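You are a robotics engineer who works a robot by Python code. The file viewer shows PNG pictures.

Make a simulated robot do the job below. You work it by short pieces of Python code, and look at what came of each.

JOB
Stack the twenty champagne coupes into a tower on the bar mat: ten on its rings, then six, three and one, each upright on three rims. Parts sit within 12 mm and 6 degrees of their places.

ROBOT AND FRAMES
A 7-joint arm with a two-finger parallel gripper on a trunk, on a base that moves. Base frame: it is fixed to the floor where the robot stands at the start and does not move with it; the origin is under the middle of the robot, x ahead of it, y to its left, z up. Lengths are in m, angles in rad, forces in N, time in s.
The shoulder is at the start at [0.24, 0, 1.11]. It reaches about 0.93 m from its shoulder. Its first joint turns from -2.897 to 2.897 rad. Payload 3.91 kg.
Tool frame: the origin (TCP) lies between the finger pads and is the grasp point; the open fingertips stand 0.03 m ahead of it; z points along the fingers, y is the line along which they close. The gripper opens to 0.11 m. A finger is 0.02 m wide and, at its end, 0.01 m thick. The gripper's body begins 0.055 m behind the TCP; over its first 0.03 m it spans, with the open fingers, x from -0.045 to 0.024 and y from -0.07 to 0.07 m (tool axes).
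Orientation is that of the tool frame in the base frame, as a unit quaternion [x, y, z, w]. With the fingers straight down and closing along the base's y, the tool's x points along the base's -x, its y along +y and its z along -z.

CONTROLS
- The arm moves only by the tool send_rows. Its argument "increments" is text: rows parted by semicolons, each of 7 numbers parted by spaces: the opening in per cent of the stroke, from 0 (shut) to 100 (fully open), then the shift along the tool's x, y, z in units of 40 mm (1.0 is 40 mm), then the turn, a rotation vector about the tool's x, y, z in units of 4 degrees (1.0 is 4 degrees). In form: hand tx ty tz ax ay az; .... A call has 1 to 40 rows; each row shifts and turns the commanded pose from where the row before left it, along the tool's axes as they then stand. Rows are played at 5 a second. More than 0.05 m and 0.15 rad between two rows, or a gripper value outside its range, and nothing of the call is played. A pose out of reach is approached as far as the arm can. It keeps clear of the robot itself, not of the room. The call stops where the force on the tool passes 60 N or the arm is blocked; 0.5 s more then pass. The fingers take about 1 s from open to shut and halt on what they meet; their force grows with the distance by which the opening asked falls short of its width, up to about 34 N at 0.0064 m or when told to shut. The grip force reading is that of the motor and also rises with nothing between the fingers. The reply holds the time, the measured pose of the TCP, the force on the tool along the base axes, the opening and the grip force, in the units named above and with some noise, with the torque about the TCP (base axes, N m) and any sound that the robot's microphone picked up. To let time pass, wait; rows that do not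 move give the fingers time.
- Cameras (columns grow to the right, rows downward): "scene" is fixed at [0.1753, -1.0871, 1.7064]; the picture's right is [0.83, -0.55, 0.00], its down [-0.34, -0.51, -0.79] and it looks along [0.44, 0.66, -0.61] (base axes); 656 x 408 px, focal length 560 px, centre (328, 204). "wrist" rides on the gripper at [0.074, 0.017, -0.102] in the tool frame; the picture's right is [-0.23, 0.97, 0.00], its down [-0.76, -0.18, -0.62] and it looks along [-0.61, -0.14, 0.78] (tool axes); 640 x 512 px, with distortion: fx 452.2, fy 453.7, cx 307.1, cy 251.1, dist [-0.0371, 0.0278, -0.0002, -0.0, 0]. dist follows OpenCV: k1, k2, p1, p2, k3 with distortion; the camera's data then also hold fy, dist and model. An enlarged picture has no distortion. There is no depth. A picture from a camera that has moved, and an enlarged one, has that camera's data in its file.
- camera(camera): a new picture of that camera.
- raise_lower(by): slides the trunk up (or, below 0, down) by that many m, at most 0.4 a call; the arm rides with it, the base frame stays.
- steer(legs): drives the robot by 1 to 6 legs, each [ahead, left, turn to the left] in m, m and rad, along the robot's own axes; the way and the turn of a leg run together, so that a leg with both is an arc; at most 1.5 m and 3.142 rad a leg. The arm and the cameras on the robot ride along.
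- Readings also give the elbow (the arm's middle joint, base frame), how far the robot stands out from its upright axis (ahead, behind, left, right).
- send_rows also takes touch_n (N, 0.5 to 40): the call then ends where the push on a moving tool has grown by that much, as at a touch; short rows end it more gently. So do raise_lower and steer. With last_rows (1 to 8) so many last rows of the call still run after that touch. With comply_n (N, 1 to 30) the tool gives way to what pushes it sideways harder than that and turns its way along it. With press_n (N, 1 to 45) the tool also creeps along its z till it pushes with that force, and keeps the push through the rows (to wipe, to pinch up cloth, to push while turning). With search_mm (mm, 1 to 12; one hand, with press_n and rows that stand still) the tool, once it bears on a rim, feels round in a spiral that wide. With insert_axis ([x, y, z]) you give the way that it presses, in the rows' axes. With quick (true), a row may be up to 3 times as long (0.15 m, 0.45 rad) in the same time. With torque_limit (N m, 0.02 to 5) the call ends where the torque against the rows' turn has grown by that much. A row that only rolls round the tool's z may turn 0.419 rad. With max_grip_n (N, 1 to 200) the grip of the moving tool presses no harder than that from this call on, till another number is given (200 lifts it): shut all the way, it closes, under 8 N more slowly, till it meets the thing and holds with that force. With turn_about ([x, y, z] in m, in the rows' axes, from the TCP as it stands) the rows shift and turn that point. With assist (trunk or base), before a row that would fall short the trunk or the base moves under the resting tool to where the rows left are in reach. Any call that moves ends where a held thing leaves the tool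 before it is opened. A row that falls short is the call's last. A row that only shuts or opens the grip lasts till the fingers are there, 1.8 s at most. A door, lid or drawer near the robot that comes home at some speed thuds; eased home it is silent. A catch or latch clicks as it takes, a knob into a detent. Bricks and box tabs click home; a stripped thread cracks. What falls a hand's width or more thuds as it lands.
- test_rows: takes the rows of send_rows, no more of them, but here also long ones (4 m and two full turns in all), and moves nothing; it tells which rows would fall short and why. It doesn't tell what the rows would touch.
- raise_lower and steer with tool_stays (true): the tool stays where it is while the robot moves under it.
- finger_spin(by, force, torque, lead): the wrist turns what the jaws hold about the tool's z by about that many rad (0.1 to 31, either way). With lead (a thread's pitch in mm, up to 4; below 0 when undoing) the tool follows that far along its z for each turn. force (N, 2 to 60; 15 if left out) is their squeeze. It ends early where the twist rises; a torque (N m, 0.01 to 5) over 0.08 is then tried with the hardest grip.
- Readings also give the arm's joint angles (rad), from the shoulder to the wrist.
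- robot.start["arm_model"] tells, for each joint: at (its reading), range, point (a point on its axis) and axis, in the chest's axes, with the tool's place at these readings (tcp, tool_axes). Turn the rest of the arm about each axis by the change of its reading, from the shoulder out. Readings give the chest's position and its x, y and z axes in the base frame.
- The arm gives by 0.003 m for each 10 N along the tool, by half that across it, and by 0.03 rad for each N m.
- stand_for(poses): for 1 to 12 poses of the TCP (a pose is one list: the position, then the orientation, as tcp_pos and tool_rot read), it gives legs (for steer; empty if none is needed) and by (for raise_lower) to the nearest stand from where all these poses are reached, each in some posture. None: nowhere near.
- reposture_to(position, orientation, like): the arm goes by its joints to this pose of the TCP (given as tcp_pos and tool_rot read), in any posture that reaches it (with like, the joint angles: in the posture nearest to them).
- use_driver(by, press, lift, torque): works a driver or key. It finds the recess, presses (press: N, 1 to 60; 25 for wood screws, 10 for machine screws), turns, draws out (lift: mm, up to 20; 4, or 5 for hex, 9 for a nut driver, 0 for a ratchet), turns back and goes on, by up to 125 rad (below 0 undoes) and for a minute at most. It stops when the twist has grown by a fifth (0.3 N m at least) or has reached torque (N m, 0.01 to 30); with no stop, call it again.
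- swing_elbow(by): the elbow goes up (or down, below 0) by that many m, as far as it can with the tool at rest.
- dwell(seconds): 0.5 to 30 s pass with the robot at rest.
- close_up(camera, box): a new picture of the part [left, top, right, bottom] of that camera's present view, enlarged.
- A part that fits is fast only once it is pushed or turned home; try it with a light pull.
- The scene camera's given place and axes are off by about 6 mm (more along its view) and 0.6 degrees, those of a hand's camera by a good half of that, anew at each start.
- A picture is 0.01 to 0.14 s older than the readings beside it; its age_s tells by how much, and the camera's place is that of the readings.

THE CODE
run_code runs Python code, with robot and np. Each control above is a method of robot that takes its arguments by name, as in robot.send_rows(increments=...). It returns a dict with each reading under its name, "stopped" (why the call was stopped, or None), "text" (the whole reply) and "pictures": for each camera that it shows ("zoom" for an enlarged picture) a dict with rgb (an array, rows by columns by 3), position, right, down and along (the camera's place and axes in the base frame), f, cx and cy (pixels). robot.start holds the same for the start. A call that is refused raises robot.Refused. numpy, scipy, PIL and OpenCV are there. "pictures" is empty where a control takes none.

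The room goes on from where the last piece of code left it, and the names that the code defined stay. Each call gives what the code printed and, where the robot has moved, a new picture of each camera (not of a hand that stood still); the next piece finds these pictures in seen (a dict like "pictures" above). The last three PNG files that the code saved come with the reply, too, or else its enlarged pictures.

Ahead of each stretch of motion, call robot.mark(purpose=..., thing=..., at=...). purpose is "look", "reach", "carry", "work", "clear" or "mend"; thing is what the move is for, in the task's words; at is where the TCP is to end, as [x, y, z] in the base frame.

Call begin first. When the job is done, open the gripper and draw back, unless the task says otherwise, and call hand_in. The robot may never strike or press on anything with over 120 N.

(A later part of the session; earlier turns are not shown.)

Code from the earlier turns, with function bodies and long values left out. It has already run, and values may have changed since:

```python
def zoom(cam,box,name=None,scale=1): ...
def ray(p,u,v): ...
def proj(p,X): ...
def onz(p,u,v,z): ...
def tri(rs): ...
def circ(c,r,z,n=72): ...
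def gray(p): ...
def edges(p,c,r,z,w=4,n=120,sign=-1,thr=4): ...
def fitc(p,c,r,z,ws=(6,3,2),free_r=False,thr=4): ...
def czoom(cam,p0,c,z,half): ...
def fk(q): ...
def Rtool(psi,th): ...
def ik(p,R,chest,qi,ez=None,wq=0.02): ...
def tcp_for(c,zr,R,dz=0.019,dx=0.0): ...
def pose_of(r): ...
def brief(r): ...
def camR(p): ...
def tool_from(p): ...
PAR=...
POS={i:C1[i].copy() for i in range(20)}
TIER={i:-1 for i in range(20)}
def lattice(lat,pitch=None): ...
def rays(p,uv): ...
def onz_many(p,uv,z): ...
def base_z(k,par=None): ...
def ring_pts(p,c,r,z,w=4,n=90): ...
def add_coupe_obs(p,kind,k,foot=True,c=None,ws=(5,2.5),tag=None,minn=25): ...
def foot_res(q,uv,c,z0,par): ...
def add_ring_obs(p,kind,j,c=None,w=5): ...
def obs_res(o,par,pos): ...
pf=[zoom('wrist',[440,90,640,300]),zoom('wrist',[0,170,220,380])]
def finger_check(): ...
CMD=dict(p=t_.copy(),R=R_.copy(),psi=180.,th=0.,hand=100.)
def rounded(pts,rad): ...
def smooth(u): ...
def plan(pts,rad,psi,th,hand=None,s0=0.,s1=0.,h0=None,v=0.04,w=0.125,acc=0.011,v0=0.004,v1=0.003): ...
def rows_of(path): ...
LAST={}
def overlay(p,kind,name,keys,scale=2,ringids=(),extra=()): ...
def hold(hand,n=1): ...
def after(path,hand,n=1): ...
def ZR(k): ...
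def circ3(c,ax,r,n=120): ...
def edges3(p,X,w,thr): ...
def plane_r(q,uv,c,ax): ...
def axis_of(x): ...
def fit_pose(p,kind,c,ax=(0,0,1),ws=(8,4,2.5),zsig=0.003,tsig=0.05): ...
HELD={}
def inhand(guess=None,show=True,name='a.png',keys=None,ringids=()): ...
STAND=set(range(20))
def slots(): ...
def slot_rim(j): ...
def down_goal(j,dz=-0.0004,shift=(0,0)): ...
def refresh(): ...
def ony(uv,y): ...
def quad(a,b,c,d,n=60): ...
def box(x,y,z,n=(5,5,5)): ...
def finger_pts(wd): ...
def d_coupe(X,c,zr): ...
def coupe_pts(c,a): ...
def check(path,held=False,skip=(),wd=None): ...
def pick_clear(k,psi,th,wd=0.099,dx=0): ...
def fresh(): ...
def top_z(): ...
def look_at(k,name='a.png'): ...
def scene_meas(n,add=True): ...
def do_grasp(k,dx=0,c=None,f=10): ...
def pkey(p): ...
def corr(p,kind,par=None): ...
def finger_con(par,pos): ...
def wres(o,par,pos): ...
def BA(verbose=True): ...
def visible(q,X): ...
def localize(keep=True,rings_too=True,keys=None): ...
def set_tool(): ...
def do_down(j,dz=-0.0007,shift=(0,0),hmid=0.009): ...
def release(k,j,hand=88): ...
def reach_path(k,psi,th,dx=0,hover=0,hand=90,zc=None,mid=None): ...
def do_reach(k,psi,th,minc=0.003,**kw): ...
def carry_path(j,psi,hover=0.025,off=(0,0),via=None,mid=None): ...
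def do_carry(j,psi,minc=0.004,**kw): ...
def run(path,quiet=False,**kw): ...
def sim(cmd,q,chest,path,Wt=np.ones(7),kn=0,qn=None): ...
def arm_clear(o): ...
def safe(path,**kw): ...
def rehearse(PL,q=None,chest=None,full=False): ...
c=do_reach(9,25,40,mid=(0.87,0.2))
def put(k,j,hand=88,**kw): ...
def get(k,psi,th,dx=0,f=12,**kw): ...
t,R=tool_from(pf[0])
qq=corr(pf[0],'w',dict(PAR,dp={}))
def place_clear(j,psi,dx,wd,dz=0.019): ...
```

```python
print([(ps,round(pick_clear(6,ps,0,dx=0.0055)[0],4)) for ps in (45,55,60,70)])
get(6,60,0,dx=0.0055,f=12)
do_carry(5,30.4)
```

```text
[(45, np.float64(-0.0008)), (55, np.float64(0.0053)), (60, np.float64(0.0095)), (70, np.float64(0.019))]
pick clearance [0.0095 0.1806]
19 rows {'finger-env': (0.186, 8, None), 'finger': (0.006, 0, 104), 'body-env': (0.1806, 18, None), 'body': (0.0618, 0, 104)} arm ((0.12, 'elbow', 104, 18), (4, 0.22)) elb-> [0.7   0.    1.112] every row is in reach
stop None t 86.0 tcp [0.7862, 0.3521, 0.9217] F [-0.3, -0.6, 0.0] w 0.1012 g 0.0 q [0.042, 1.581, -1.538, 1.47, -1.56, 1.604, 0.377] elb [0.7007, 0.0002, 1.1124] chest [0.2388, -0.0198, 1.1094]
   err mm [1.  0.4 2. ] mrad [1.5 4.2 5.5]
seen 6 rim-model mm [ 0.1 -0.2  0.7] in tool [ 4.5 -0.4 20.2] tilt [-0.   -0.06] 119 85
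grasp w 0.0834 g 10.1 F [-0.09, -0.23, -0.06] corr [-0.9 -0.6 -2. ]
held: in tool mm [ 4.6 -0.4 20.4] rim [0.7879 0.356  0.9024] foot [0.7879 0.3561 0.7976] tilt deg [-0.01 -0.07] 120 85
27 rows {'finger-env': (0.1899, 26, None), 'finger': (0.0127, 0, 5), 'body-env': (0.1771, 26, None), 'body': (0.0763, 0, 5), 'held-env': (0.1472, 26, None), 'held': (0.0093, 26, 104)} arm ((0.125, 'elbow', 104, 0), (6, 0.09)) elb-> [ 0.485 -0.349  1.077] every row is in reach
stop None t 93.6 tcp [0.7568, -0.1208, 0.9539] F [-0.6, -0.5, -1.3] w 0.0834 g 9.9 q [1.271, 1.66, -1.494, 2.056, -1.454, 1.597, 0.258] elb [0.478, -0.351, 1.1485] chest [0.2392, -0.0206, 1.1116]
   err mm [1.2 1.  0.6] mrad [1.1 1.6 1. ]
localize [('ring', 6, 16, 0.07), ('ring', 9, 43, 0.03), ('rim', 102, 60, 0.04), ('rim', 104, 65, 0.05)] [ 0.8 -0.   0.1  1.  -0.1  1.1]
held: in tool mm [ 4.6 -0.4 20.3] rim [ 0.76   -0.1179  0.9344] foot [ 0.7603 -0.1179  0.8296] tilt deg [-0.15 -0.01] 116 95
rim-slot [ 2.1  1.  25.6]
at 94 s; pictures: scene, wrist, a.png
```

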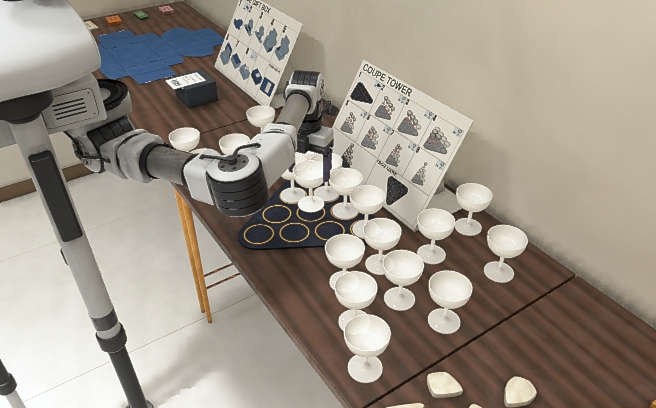

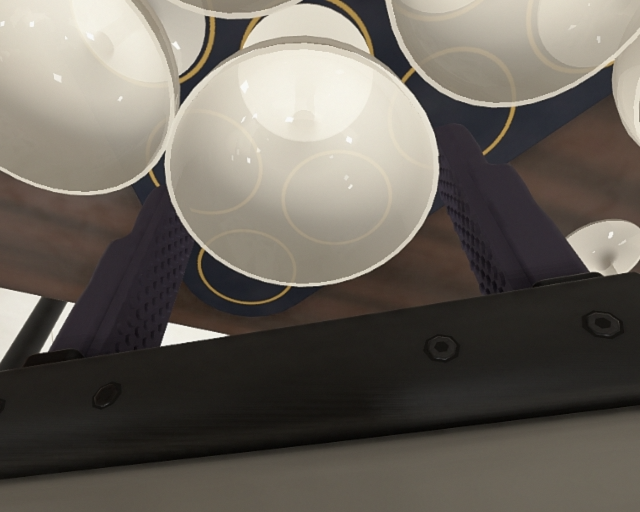

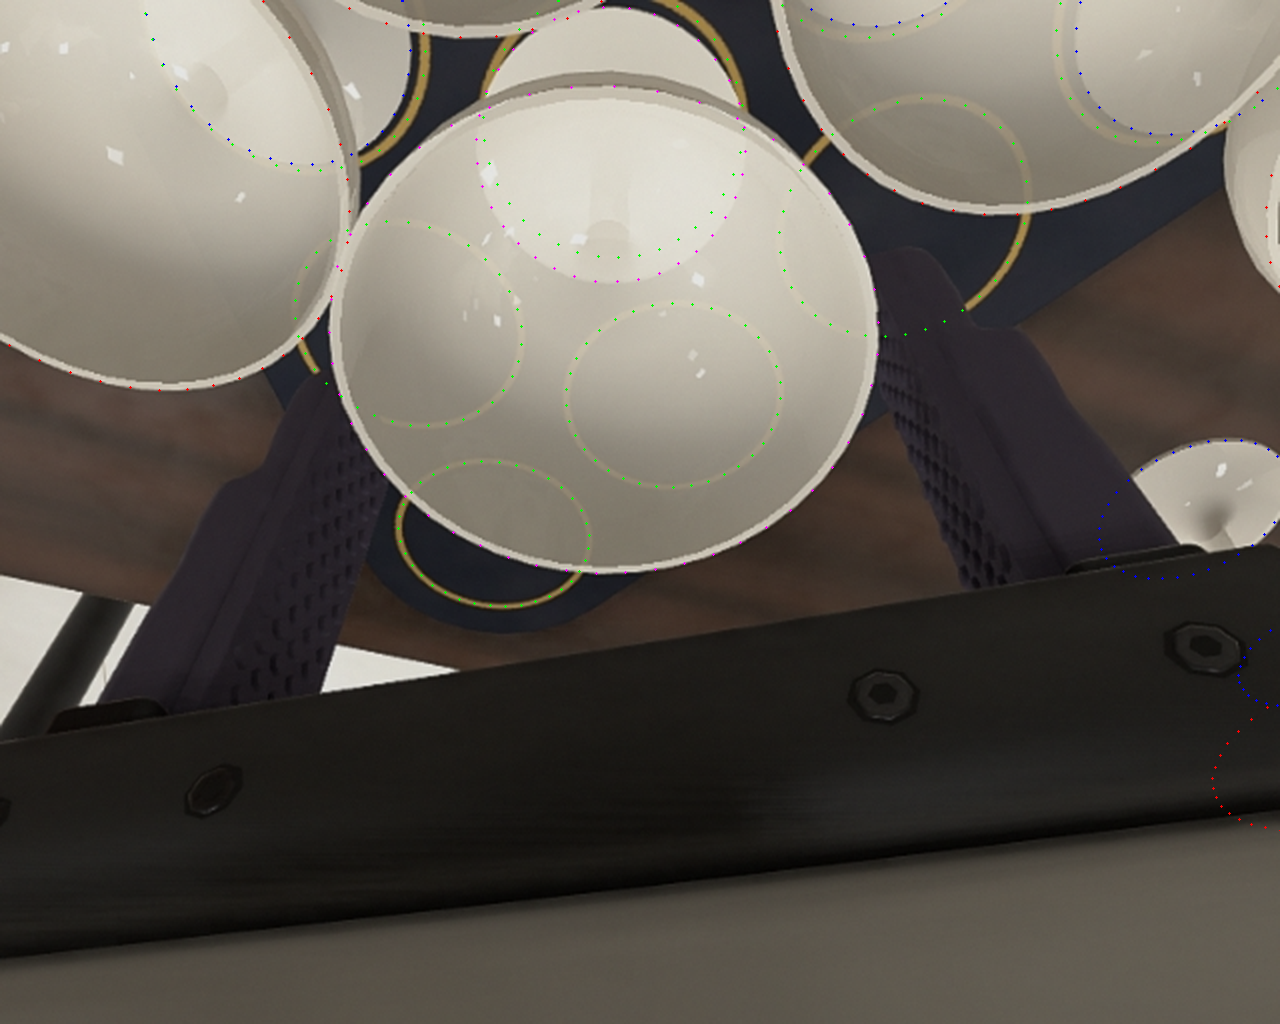

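```python
sh=-0.0007*np.array([np.cos(np.radians(30)),np.sin(np.radians(30))])
r=do_down(5,dz=-0.0012,shift=sh,hmid=0.015)
def finger_gap(wd):
    X=np.concatenate([box((-.01,.01),(s_*wd/2,s_*(wd/2+.0105)),(0.012,.03),(5,3,19)) for s_ in (1,-1)])@LAST['R'].T+LAST['t']
    return {m:round(float(d_coupe(X,POS[m],ZR(m)).min())*1e3,1) for m in STAND if np.linalg.norm(POS[m]-LAST['t'][:2])<0.1 and ZR(m)>LAST['t'][2]-0.05}
print(finger_gap(0.083),finger_gap(0.089))
```

```text
down by [ -2.8  -1.4 -26.8]
F [-0.19, 0.16, -0.02] g 9.4
localize [('ring', 9, 60, 0.04), ('rim', 102, 52, 0.05), ('rim', 104, 64, 0.05)] [ 1.1 -0.5  0.1  1.1  0.2 -1. ]
held: in tool mm [ 4.6 -0.4 20.3] rim [ 0.7571 -0.1199  0.9089] foot [ 0.7574 -0.1198  0.8042] tilt deg [-0.16 -0.03] 119 90
rim-slot [-0.8 -0.9  0.2] gaps {101: 6.3, 102: 4.7, 104: 5.3}
{101: 52.2, 102: 4.3, 104: 5.3} {101: 53.6, 102: 2.8, 104: 3.8}
at 96 s; pictures: scene, wrist, a.png
```

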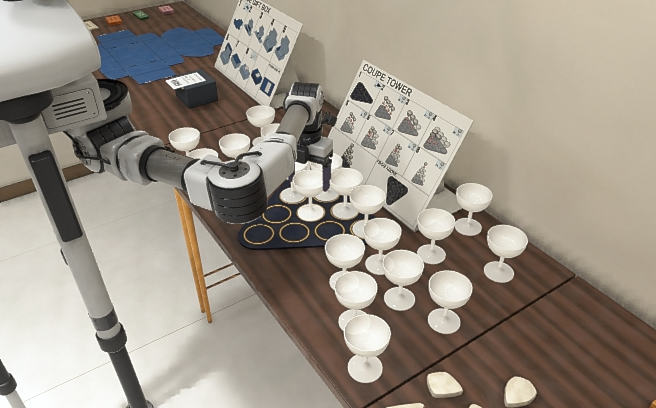

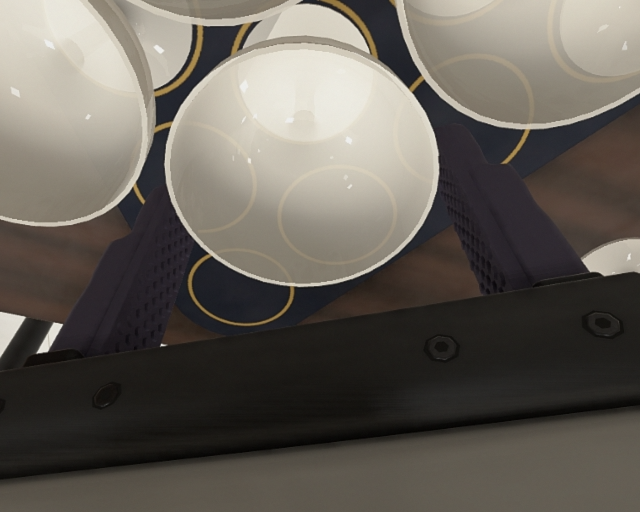

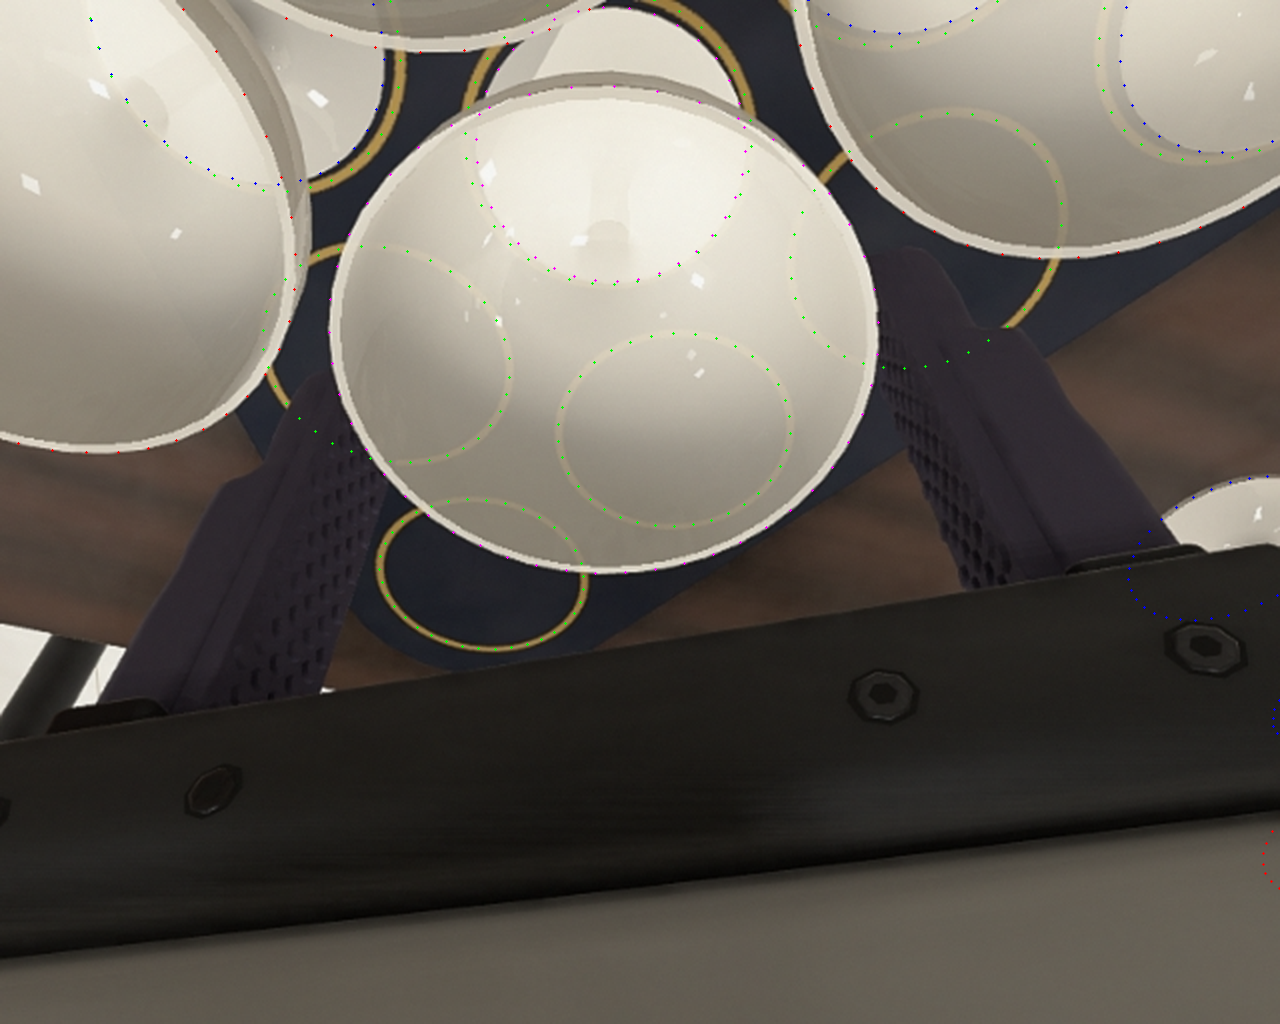

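```python
def reach_path(k,psi,th,dx=0,hover=0,hand=90,zc=None,mid=None):
    R=Rtool(psi,th);g=tcp_for(POS[k],ZR(k),R,dx=dx,dz=0.0185)+[0,0,hover]
    p0=CMD['p'];z=zc or max(p0[2]+0.06,g[2]-hover+0.08)
    z2=max(g[2]+0.02,min(z,g[2]-hover+0.11))
    pts=[np.r_[p0[:2],z],np.r_[g[:2],z2],g];rad=[(z-p0[2]-0.026,0.06),(0.07,max(z2-g[2]+hover-0.032,0.01))]
    if mid is not None: pts.insert(1,np.array(mid) if len(mid)==3 else np.r_[mid,(z+z2)/2]);rad.insert(1,(0.15,0.15))
    return plan(pts,rad,psi,th,hand=hand,s0=0.035,s1=max(0.045-hover,0.005),h0=0.08,v=0.042,acc=0.009,v0=0.002,v1=0.002),g+[0,0,-hover]
def do_grasp(k,dx=0,c=None,f=12):
    c=LAST['c'] if c is None else c
    R=CMD['R'];d=c-LAST['t']-R[:,2]*0.019-R[:,0]*dx
    g=CMD['p']+d;path=[];dt=R.T@d
    if abs(dt[1])>0.0017 or np.linalg.norm(d)>0.003 or (dx and abs(dt[0])>0.0013): path=after([dict(p=g,psi=CMD['psi'],th=CMD['th'],hand=CMD['hand'])],CMD['hand'],1)
    else: g=CMD['p']
    robot.mark(purpose="reach",thing="champagne coupe",at=[float(x) for x in g])
    r=run(after(path,0,2) if path else hold(0,2),quiet=True,max_grip_n=f);fresh()
    print('grasp w',r['width'],'g',r['grip_force'],'F',r.get('mean force'),'corr',(dt*1e3).round(1),len(path))
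    STAND.discard(k);inhand(c,show=False)
    assert 0.079<r['width']<0.085
release(6,5,hand=81)
assert LAST['r']['width']>0.0875
get(5,35,0,dx=0.006,minc=0.0015)
do_carry(6,30.4)
```

```text
localize [('ring', 6, 12, 0.09), ('ring', 9, 60, 0.03), ('rim', 102, 52, 0.04), ('rim', 104, 64, 0.05)] [ 0.3  0.2 -0.1  1.1  0.3 -0.6]
released w 0.0894 rim-slot mm [-0.8 -1.1  0.2] tilt [-0.12 -0.09] 120 80
pick clearance [0.0292 0.154 ]
19 rows {'finger-env': (0.1539, 18, None), 'finger': (0.0023, 1, 105), 'body-env': (0.1652, 9, None), 'body': (0.0735, 18, 4)} arm ((0.153, 'wrist', 5, 18), (6, 0.37)) elb-> [ 0.694 -0.08   1.147] every row is in reach
stop None t 100.8 tcp [0.8185, 0.2599, 0.9216] F [0.3, 0.6, 0.2] w 0.0994 g 0.0 q [0.262, 1.681, -1.641, 1.585, -1.464, 1.501, 0.7] elb [0.6926, -0.0791, 1.1493] chest [0.2391, -0.0206, 1.1115]
   err mm [-0.6 -0.1  1.8] mrad [-2.9 -0.1  4.6]
seen 5 rim-model mm [-1.  -1.6  0.7] in tool [ 4.8  1.  19.6] tilt [-0.05 -0.  ] 119 90
grasp w 0.0835 g 10.1 F [0.0, -0.25, 0.02] corr [-1.2  1.   0.6] 0
held: in tool mm [ 4.4 -0.4 19.3] rim [0.8229 0.2612 0.9009] foot [0.8232 0.2609 0.7961] tilt deg [-0.21  0.12] 118 103
26 rows {'finger-env': (0.1622, 0, None), 'finger': (0.0146, 25, 105), 'body-env': (0.1689, 0, None), 'body': (0.076, 0, 4), 'held-env': (0.1498, 25, None), 'held': (0.0086, 25, 105)} arm ((0.16, 'elbow', 105, 0), (6, 0.19)) elb-> [ 0.433 -0.37   1.115] every row is in reach
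stop None t 108.2 tcp [0.7569, -0.2099, 0.9542] F [-1.1, 0.6, -1.0] w 0.0834 g 9.7 q [1.408, 1.682, -1.513, 1.951, -1.443, 1.583, 0.016] elb [0.4307, -0.3671, 1.1512] chest [0.24, -0.0206, 1.1103]
   err mm [ 1.1 -0.3 -0.2] mrad [ 2.   3.9 -0.6]
localize [('ring', 9, 32, 0.03), ('rim', 14, 43, 0.05), ('rim', 103, 53, 0.05), ('rim', 105, 65, 0.08)] [ 0.7  0.3  0.9  1.1  0.1 -0.5]
held: in tool mm [ 4.4 -0.4 19.3] rim [ 0.7602 -0.2072  0.9344] foot [ 0.7601 -0.2069  0.8296] tilt deg [ 0.05 -0.18] 115 102
rim-slot [ 1.7  0.2 25.6]
at 108 s; pictures: scene, wrist, a.png
```

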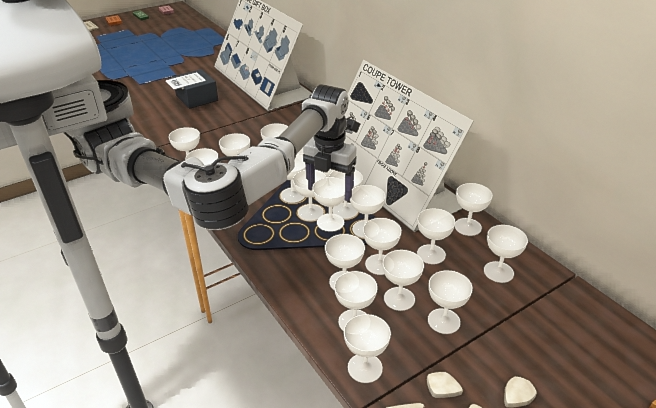

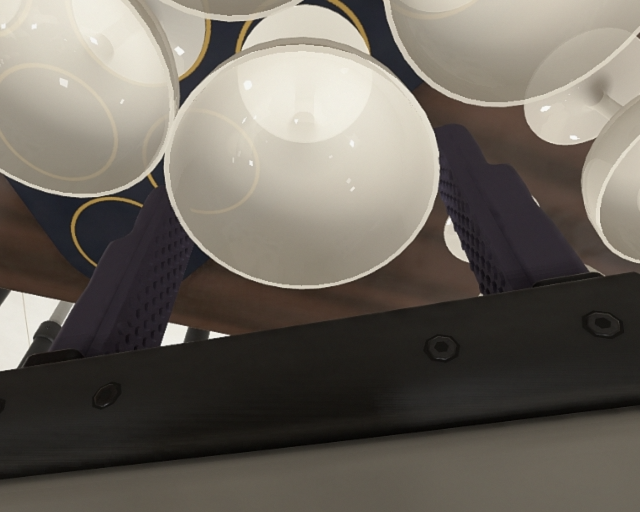

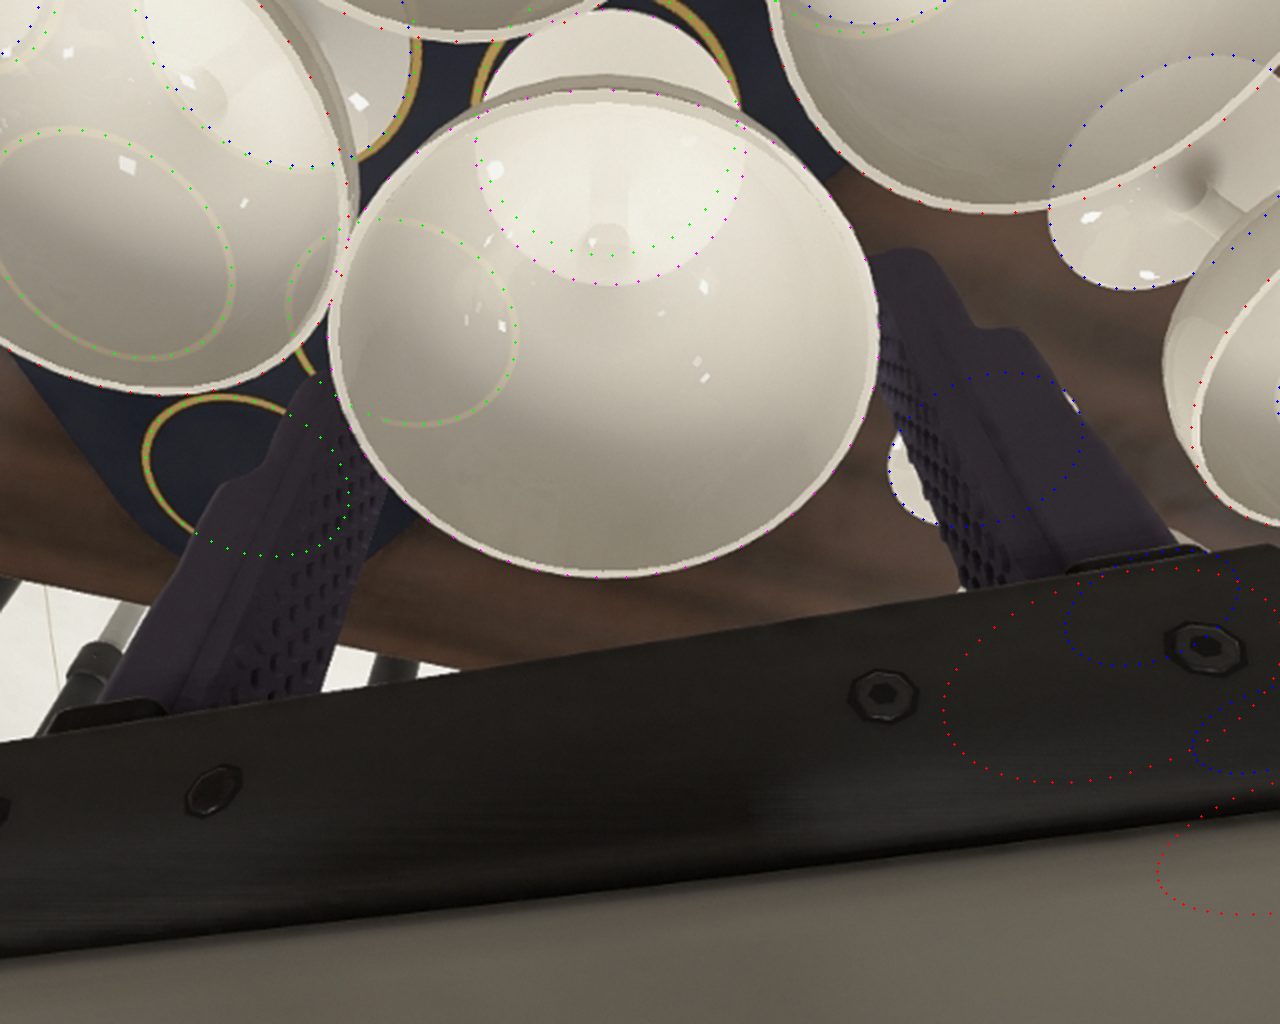

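```python
def best_shift(j,wd=0.089,need=0.003):
    s=slot_rim(j);R=LAST['R'];F=np.concatenate([box((-.01,.01),(s_*wd/2,s_*(wd/2+.0105)),(0.012,.03),(3,2,19)) for s_ in (1,-1)])@R.T
    nb=[m for m in STAND if TIER[m]==slots()[j][1] and np.linalg.norm(POS[m]-s[:2])<0.1];best=None
    for a in np.arange(-0.003,0.00301,0.00025):
        for b in np.arange(-0.003,0.00301,0.00025):
            c=s+[a,b,0];X=F+c-R@HELD['c']
            fg=min(d_coupe(X,POS[m],ZR(m)).min() for m in nb);rg=min(np.linalg.norm(POS[m]-c[:2])-0.084 for m in nb)
            cost=np.hypot(a,b)+10*max(0,need-fg)+10*max(0,0.004-rg)
            if best is None or cost<best[0]: best=(cost,np.array([a,b]),fg,rg)
    print('shift',(best[1]*1e3).round(2),'finger gap',round(best[2]*1e3,1),'rim gap',round(best[3]*1e3,1));return best[1]
def put3(k,j):
    r=do_down(j,dz=-0.0013,shift=best_shift(j),hmid=0.015);fg=finger_gap(0.089);print(fg)
    assert -0.45<r['mean force'][2]<7 and min(fg.values())>1.5
    release(k,j,81);assert LAST['r']['width']>0.0875
put3(5,6)
get(4,15,10,minc=0.0012)
do_carry(7,5)
```

```text
shift [-1.5  -1.25] finger gap 3.0 rim gap 4.7
down by [ -3.2  -1.6 -26.9]
F [0.01, 0.22, 0.79] g 10.2
localize [('ring', 9, 27, 0.02), ('rim', 103, 42, 0.04), ('rim', 105, 64, 0.05)] [ 1.2  0.6  0.1  1.7 -0.8  0.4]
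held: in tool mm [ 4.4 -0.4 19.3] rim [ 0.7568 -0.2086  0.9086] foot [ 0.7568 -0.2083  0.8038] tilt deg [-0.   -0.16] 120 94
rim-slot [-1.7 -1.2 -0.2] gaps {102: 6.4, 103: 5.1, 105: 4.7}
{102: 53.5, 103: 3.6, 105: 3.1}
localize [('ring', 9, 22, 0.09), ('rim', 103, 30, 0.11), ('rim', 105, 64, 0.09)] [ 1.6  0.9 -0.9  1.  -0.1 -0.3]
released w 0.0894 rim-slot mm [-1.7 -1.   0.3] tilt [-0.14 -0.04] 119 90
pick clearance [0.0225 0.1286]
19 rows {'finger-env': (0.1283, 18, None), 'finger': (0.0025, 0, 106), 'body-env': (0.1353, 18, None), 'body': (0.0646, 18, 100)} arm ((0.15, 'wrist', 4, 18), (2, 0.34)) elb-> [ 0.645 -0.205  1.169] every row is in reach
stop None t 115.2 tcp [0.8051, 0.1401, 0.9215] F [0.4, -0.7, 0.1] w 0.0995 g 0.0 q [0.641, 1.754, -1.658, 1.965, -1.587, 1.339, 1.075] elb [0.6409, -0.2038, 1.1725] chest [0.24, -0.0205, 1.1108]
   err mm [0.9 1.3 0.2] mrad [-0.4  3.2 -2.1]
seen 4 rim-model mm [ 0.4  0.9 -1. ] in tool [-0.7  0.2 19.5] tilt [-0.11 -0.04] 118 74
grasp w 0.0825 g 9.9 F [0.16, -0.08, -0.01] corr [-0.8  0.2  0.5] 0
held: in tool mm [-0.5 -0.4 19.4] rim [0.8073 0.1423 0.9008] foot [0.8076 0.1422 0.796 ] tilt deg [-0.17  0.04] 115 92
21 rows {'finger-env': (0.131, 0, None), 'finger': (0.0241, 20, 105), 'body-env': (0.1365, 0, None), 'body': (0.0668, 0, 100), 'held-env': (0.0939, 0, None), 'held': (0.0091, 20, 104)} arm ((0.161, 'wrist', 2, 0), (4, 0.12)) elb-> [ 0.427 -0.369  1.153] every row is in reach
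stop None t 121.8 tcp [0.6795, -0.0769, 0.954] F [0.3, 1.1, -1.3] w 0.0825 g 10.0 q [1.422, 1.679, -1.454, 2.44, -1.552, 1.461, 0.941] elb [0.4293, -0.3705, 1.1542] chest [0.2398, -0.0202, 1.1104]
   err mm [ 1.1 -0.3  0.9] mrad [-1.2  0.6  2.7]
localize [('ring', 7, 17, 0.03), ('ring', 8, 43, 0.04), ('ring', 9, 14, 0.06), ('rim', 104, 64, 0.06), ('rim', 105, 47, 0.06)] [-0.6 -0.4 -0.3  2.2  0.1  0.1]
held: in tool mm [-0.5 -0.4 19.4] rim [ 0.6815 -0.0756  0.9344] foot [ 0.6822 -0.0757  0.8296] tilt deg [-0.36  0.05] 114 93
rim-slot [ 0.5 -0.4 25.6]
at 122 s; pictures: scene, wrist, a.png
```

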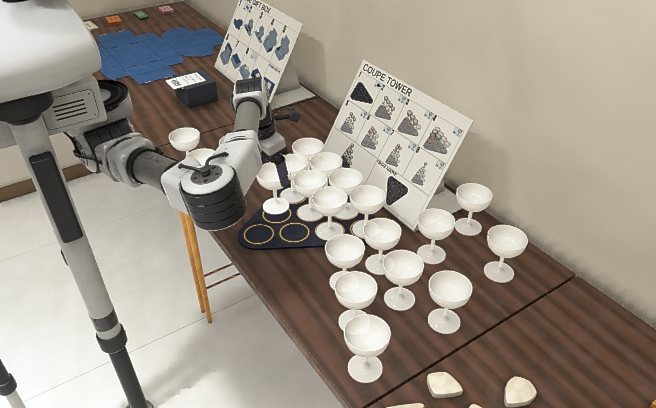

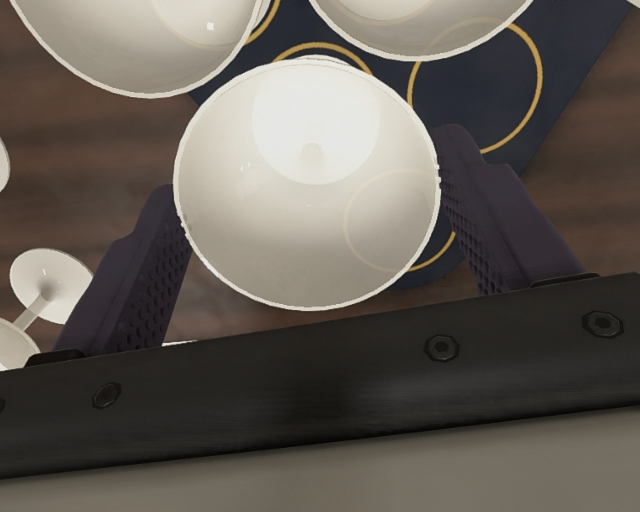

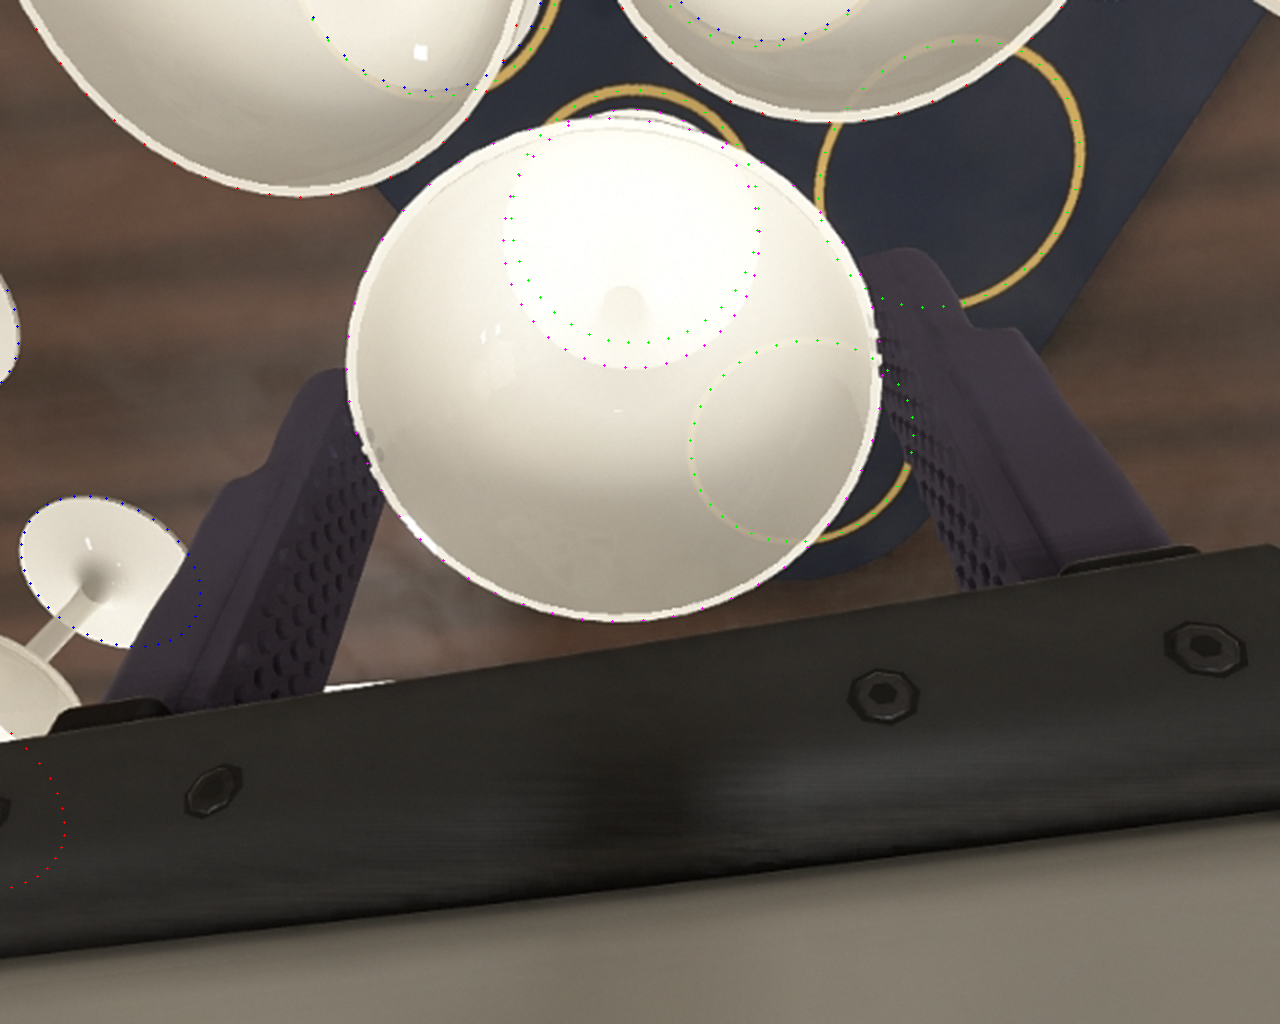

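```python
put(4,7,dz=-0.0014,shift=np.array([-0.0003,0.0005]))
get(2,33,0,dx=0.0068)
do_carry(8,30.4,off=(-0.002,-0.001))
```

```text
down by [ -1.1   0.9 -27. ]
F [0.35, -1.03, 2.35] g 10.2
localize [('ring', 7, 15, 0.03), ('ring', 8, 41, 0.05), ('ring', 9, 22, 0.05), ('rim', 104, 51, 0.05), ('rim', 105, 46, 0.04)] [ 0.2  0.2 -0.   0.8 -1.2  0. ]
held: in tool mm [-0.5 -0.4 19.3] rim [ 0.6808 -0.0749  0.9089] foot [ 0.6812 -0.075   0.8041] tilt deg [-0.22  0.07] 114 70
rim-slot [-0.2  0.3  0.1] gaps {104: 4.2, 105: 4.7}
localize [('ring', 8, 39, 0.05), ('ring', 9, 40, 0.04), ('rim', 104, 51, 0.06), ('rim', 105, 46, 0.05)] [ 0.3 -0.6 -0.2  0.3 -0.9 -1.5]
released w 0.0966 rim-slot mm [-0.   0.   0.1] tilt [-0.11 -0.13] 116 57
pick clearance [0.0397 0.2258]
17 rows {'finger-env': (0.2256, 16, None), 'finger': (0.0058, 0, 107), 'body-env': (0.2317, 16, None), 'body': (0.0673, 0, 107)} arm ((0.153, 'wrist', 2, 16), (4, 0.11)) elb-> [ 0.644 -0.206  1.167] every row is in reach
stop None t 128.5 tcp [0.682, 0.1514, 0.9217] F [0.7, 0.5, -0.8] w 0.0988 g 0.0 q [0.649, 1.731, -1.607, 2.22, -1.463, 1.442, 0.984] elb [0.6414, -0.2058, 1.1662] chest [0.2388, -0.0194, 1.1119]
   err mm [ 0.8 -0.6  0.3] mrad [3.7 0.5 0.2]
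seen 2 rim-model mm [-0.3 -1.  -0.7] in tool [ 5.6 -0.1 19.5] tilt [-0.14 -0.02] 113 67
grasp w 0.0832 g 9.7 F [0.13, -0.07, -0.15] corr [-1.1 -0.2  0.4] 0
held: in tool mm [ 5.2 -0.4 19.5] rim [0.6853 0.1538 0.9031] foot [0.6853 0.154  0.7983] tilt deg [-0.04 -0.11] 114 73
22 rows {'finger-env': (0.2308, 0, None), 'finger': (0.0152, 21, 106), 'body-env': (0.2328, 0, None), 'body': (0.0764, 0, 0), 'held-env': (0.2148, 0, None), 'held': (0.0097, 21, 106)} arm ((0.169, 'wrist', 0, 0), (6, 0.13)) elb-> [ 0.389 -0.377  1.086] every row is in reach
stop None t 135.3 tcp [0.6769, -0.1682, 0.9547] F [-0.2, 0.4, -1.4] w 0.0832 g 9.3 q [1.548, 1.674, -1.471, 2.255, -1.428, 1.585, 0.185] elb [0.3837, -0.3769, 1.1532] chest [0.2382, -0.0202, 1.1093]
   err mm [ 0.1 -1.4  0.7] mrad [-0.2  2.5 -1.9]
localize [('rim', 106, 59, 0.03), ('rim', 107, 67, 0.06)] [ 1.2  0.8 -0.   1.7 -2.5 -1. ]
held: in tool mm [ 5.3 -0.4 19.5] rim [ 0.6812 -0.165   0.9343] foot [ 0.6818 -0.1649  0.8295] tilt deg [-0.34 -0.02] 106 96
rim-slot [-0.4 -1.3 25.5]
at 135 s; pictures: scene, wrist, a.png
```

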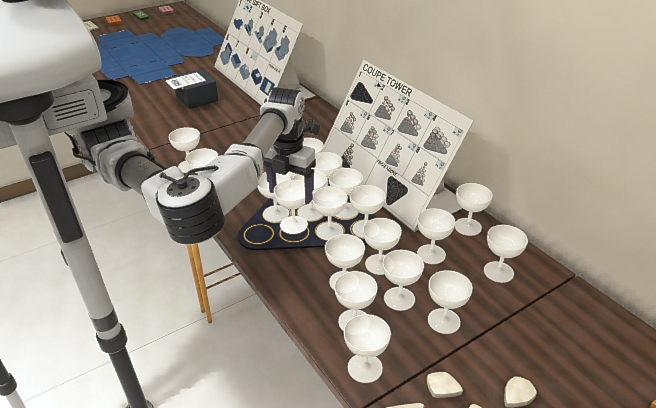

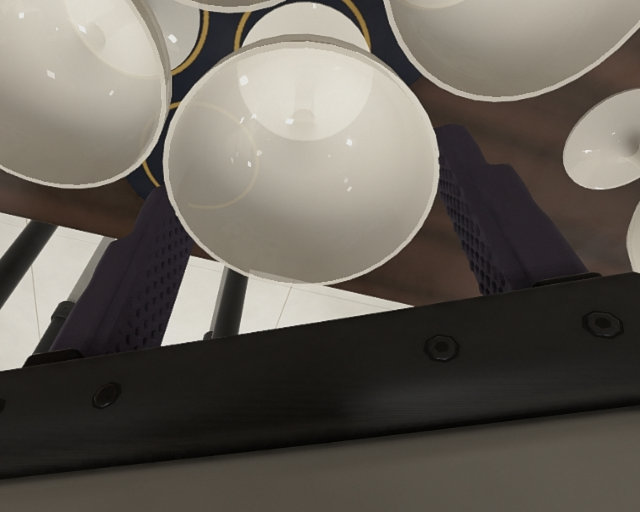

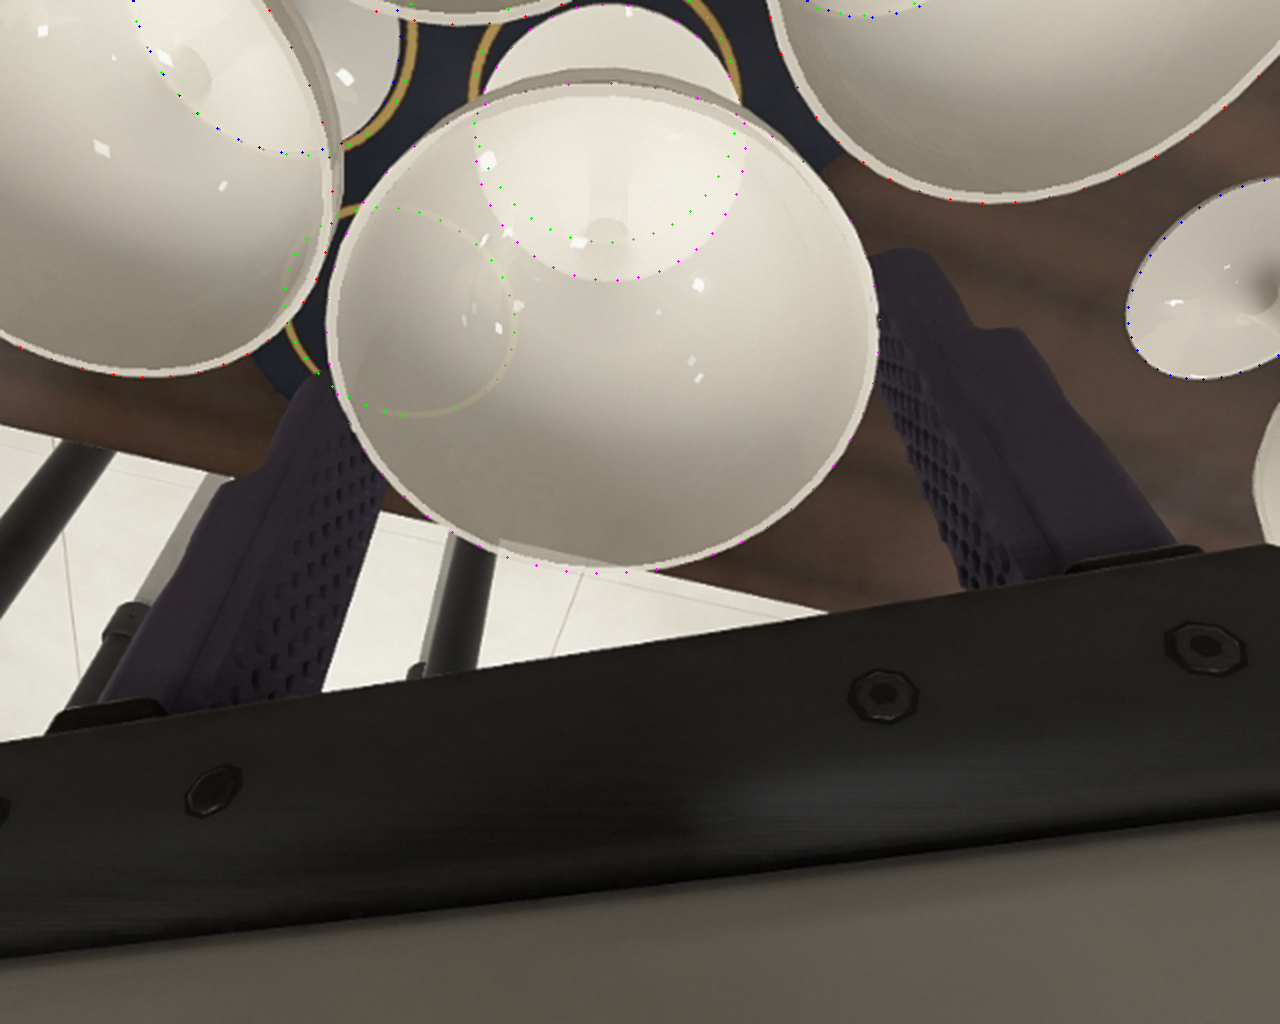

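```python
put3(2,8)
get(0,20,-12,minc=0.0012)
do_carry(9,5)
```

```text
shift [-1.75  0.  ] finger gap 3.0 rim gap 4.5
down by [ -1.7   1.3 -26.8]
F [0.28, -0.77, 2.58] g 9.6
localize [('rim', 106, 51, 0.04), ('rim', 107, 63, 0.04)] [ 0.2  0.9  0.1  2.1  0.1 -0.8]
held: in tool mm [ 5.3 -0.4 19.5] rim [ 0.6796 -0.1637  0.9089] foot [ 0.6801 -0.1638  0.8041] tilt deg [-0.24  0.06] 120 93
rim-slot [-2.  -0.   0.1] gaps {105: 5.0, 106: 5.3, 107: 4.6}
{105: 52.9, 106: 3.3, 107: 4.2}
localize [('rim', 106, 51, 0.04), ('rim', 107, 63, 0.04)] [ 0.2  0.9  0.2  1.9  0.1 -0.8]
released w 0.0892 rim-slot mm [-1.8 -0.4  0. ] tilt [-0.12 -0.14] 119 82
pick clearance [0.0258 0.2825]
18 rows {'finger-env': (0.2495, 0, None), 'finger': (0.0014, 0, 108), 'body-env': (0.2367, 0, None), 'body': (0.0669, 17, 0)} arm ((0.149, 'wrist', 0, 17), (4, 0.16)) elb-> [ 0.631 -0.2    1.221] every row is in reach
stop None t 142.5 tcp [0.5845, 0.1324, 0.9204] F [-0.2, 0.2, 0.3] w 0.0994 g 0.2 q [0.66, 1.838, -1.642, 2.386, -1.227, 1.377, 1.304] elb [0.6355, -0.2064, 1.2037] chest [0.2379, -0.0205, 1.1107]
   err mm [ 0.5 -0.4  0.8] mrad [2.3 0.8 2.9]
seen 0 rim-model mm [-0.1 -0.5  0. ] in tool [-0.4 -0.1 19.4] tilt [-0.14 -0.03] 57 54
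grasp w 0.0828 g 10.1 F [0.16, 0.07, -0.03] corr [-0.4 -0.2  0.4] 0
held: in tool mm [-0.6 -0.4 19.2] rim [0.5808 0.1311 0.9018] foot [0.5812 0.131  0.797 ] tilt deg [-0.21  0.04] 65 63
21 rows {'finger-env': (0.3347, 0, None), 'finger': (0.0243, 20, 108), 'body-env': (0.2835, 0, None), 'body': (0.0695, 0, 1), 'held-env': (0.2986, 20, None), 'held': (0.0084, 20, 108)} arm ((0.169, 'wrist', 1, 0), (6, 0.11)) elb-> [ 0.403 -0.376  1.12 ] every row is in reach
stop None t 149.0 tcp [0.6107, -0.1204, 0.9535] F [0.2, 0.4, -1.6] w 0.0827 g 9.8 q [1.503, 1.724, -1.491, 2.386, -1.257, 1.662, 0.799] elb [0.3993, -0.3742, 1.1677] chest [0.238, -0.0205, 1.1106]
   err mm [ 0.1 -0.2 -0.6] mrad [0.6 1.6 0.6]
localize [('rim', 107, 44, 0.06)] [ 1.   0.2 -0.1  0.1 -2.2 -0.8]
held: in tool mm [-0.5 -0.4 19.2] rim [ 0.606  -0.1199  0.9329] foot [ 0.6066 -0.1203  0.8281] tilt deg [-0.34  0.21] 74 58
rim-slot [ 1.3  0.  24.1]
at 149 s; pictures: scene, wrist, a.png
```

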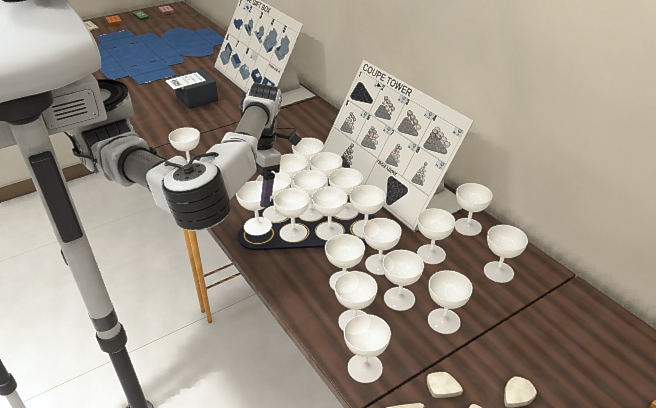

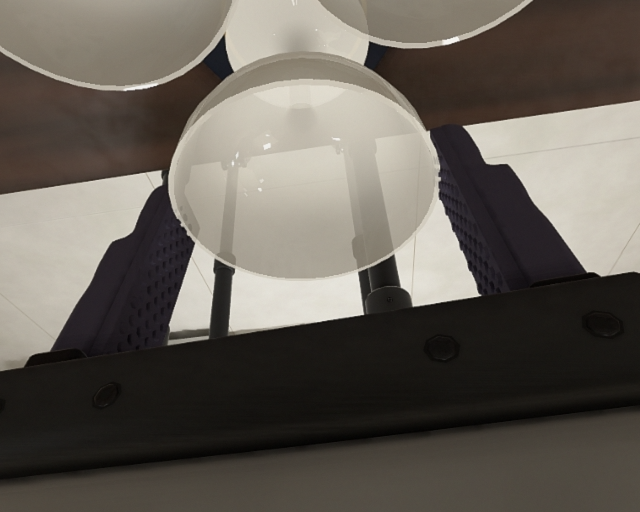

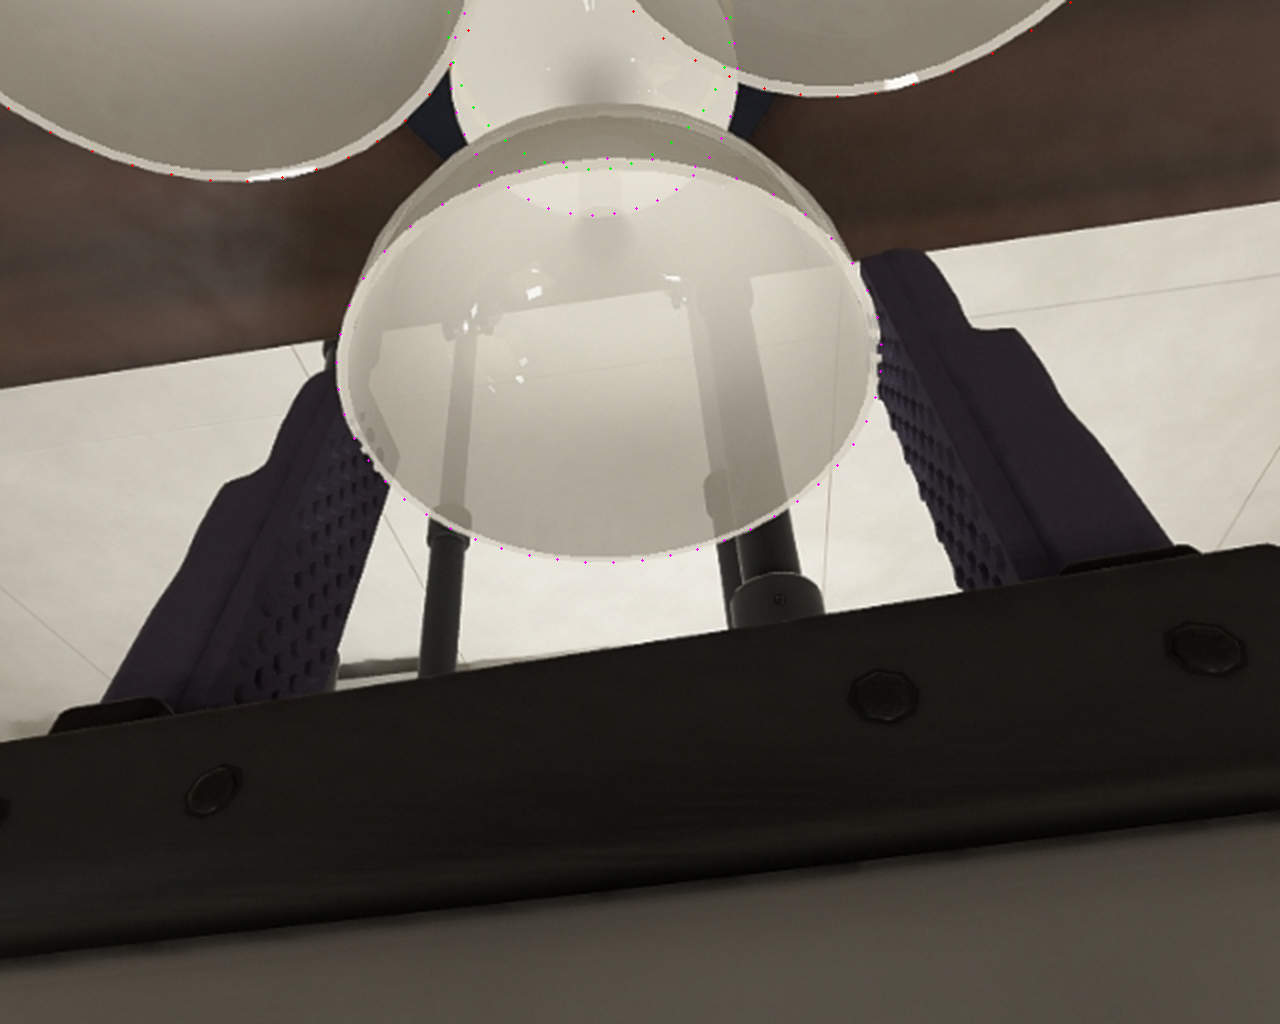

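```python
put(0,9,dz=-0.0014,shift=np.array([-0.0007,0.0003]))
get(1,35,0)
L=lattice(PAR['lat'])
for n in range(100,110):
    p,c=scene_meas(n);print('    off ring mm',((POS[n]-L[n-100])*1e3).round(1))
zoom('scene',[225,115,405,255],'a.png',2)
```

```text
down by [ -2.4   0.5 -25.5]
F [0.02, -0.2, -1.02] g 10.1
F [0.01, -0.35, 1.64]
localize [] [0. 0. 0. 0. 0. 0.]
held: in tool mm [-0.5 -0.4 19.2] rim [ 0.6016 -0.12    0.9091] foot [ 0.6017 -0.1205  0.8043] tilt deg [-0.07  0.27] 74 51
rim-slot [-3.1 -0.1  0.3] gaps {107: 7.3, 108: 5.8}
localize [('rim', 107, 48, 0.04), ('rim', 108, 51, 0.03)] [ 1.  -0.2 -0.1 -0.3 -1.7 -0.2]
released w 0.0964 rim-slot mm [-2.2 -0.  -0.6] tilt [-0.86  0.25] 36 45
pick clearance [0.2322 0.3357]
19 rows {'finger-env': (0.3355, 18, None), 'finger': (0.0063, 0, 109), 'body-env': (0.2757, 0, None), 'body': (0.0683, 0, 109)} arm ((0.153, 'wrist', 1, 18), (4, 0.1)) elb-> [ 0.68  -0.074  1.215] every row is in reach
stop None t 156.9 tcp [0.5856, 0.2619, 0.9214] F [0.2, 0.2, 0.3] w 0.0993 g 0.1 q [0.265, 1.824, -1.648, 2.248, -1.419, 1.353, 1.342] elb [0.6871, -0.0808, 1.2] chest [0.238, -0.0205, 1.1111]
   err mm [-0.5 -0.6 -0.1] mrad [0.7 1.3 3.1]
seen 1 rim-model mm [-0.7 -0.3 -0.5] in tool [ 0.1 -0.4 18.9] tilt [-0.05 -0.  ] 73 106
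grasp w 0.0834 g 10.4 F [0.06, -0.28, -0.05] corr [ 0.  -0.4 -0.1] 0
held: in tool mm [ 0.2 -0.4 19.3] rim [0.5842 0.2628 0.9011] foot [0.5843 0.2628 0.7964] tilt deg [-0.05 -0.  ] 84 109
scene 100 rim-model [-0.2 -0.5  0.3] tilt [-0.04 -0.  ] 118 33
    off ring mm [2.3 2.2]
scene 101 rim-model [-0.  -0.3 -0. ] tilt [0.01 0.01] 116 35
    off ring mm [1.8 1.2]
scene 102 rim-model [ 0.5  1.2 -0.9] tilt [ 0.06 -0.09] 115 35
    off ring mm [ 1.1 -0.9]
scene 103 rim-model [ 0.1  0.4 -0.4] tilt [0.03 0.04] 118 89
    off ring mm [ 1.  -2.1]
scene 104 rim-model [ 0.2  0.1 -0.2] tilt [-0.04  0.  ] 118 32
    off ring mm [-0.4  1.4]
scene 105 rim-model [ 1.4  2.5 -2.1] tilt [-0.02 -0.13] 120 24
    off ring mm [-0.8 -1.1]
scene 106 rim-model [ 0.4  0.7 -0.5] tilt [0.   0.04] 117 94
    off ring mm [-1.7 -2.6]
scene 107 rim-model [ 0.3  0.3 -0.3] tilt [ 0. -0.] 119 63
    off ring mm [-1.4  0.8]
scene 108 rim-model [ 0.2  0.4 -0.2] tilt [-0.01  0.08] 113 100
    off ring mm [-3.1 -1.2]
scene 109 rim-model [ 1.7 -0.5 -0. ] tilt [0.02 0.01] 116 103
    off ring mm [-4.9 -0. ]
at 159 s; pictures: scene, wrist, a.png
```

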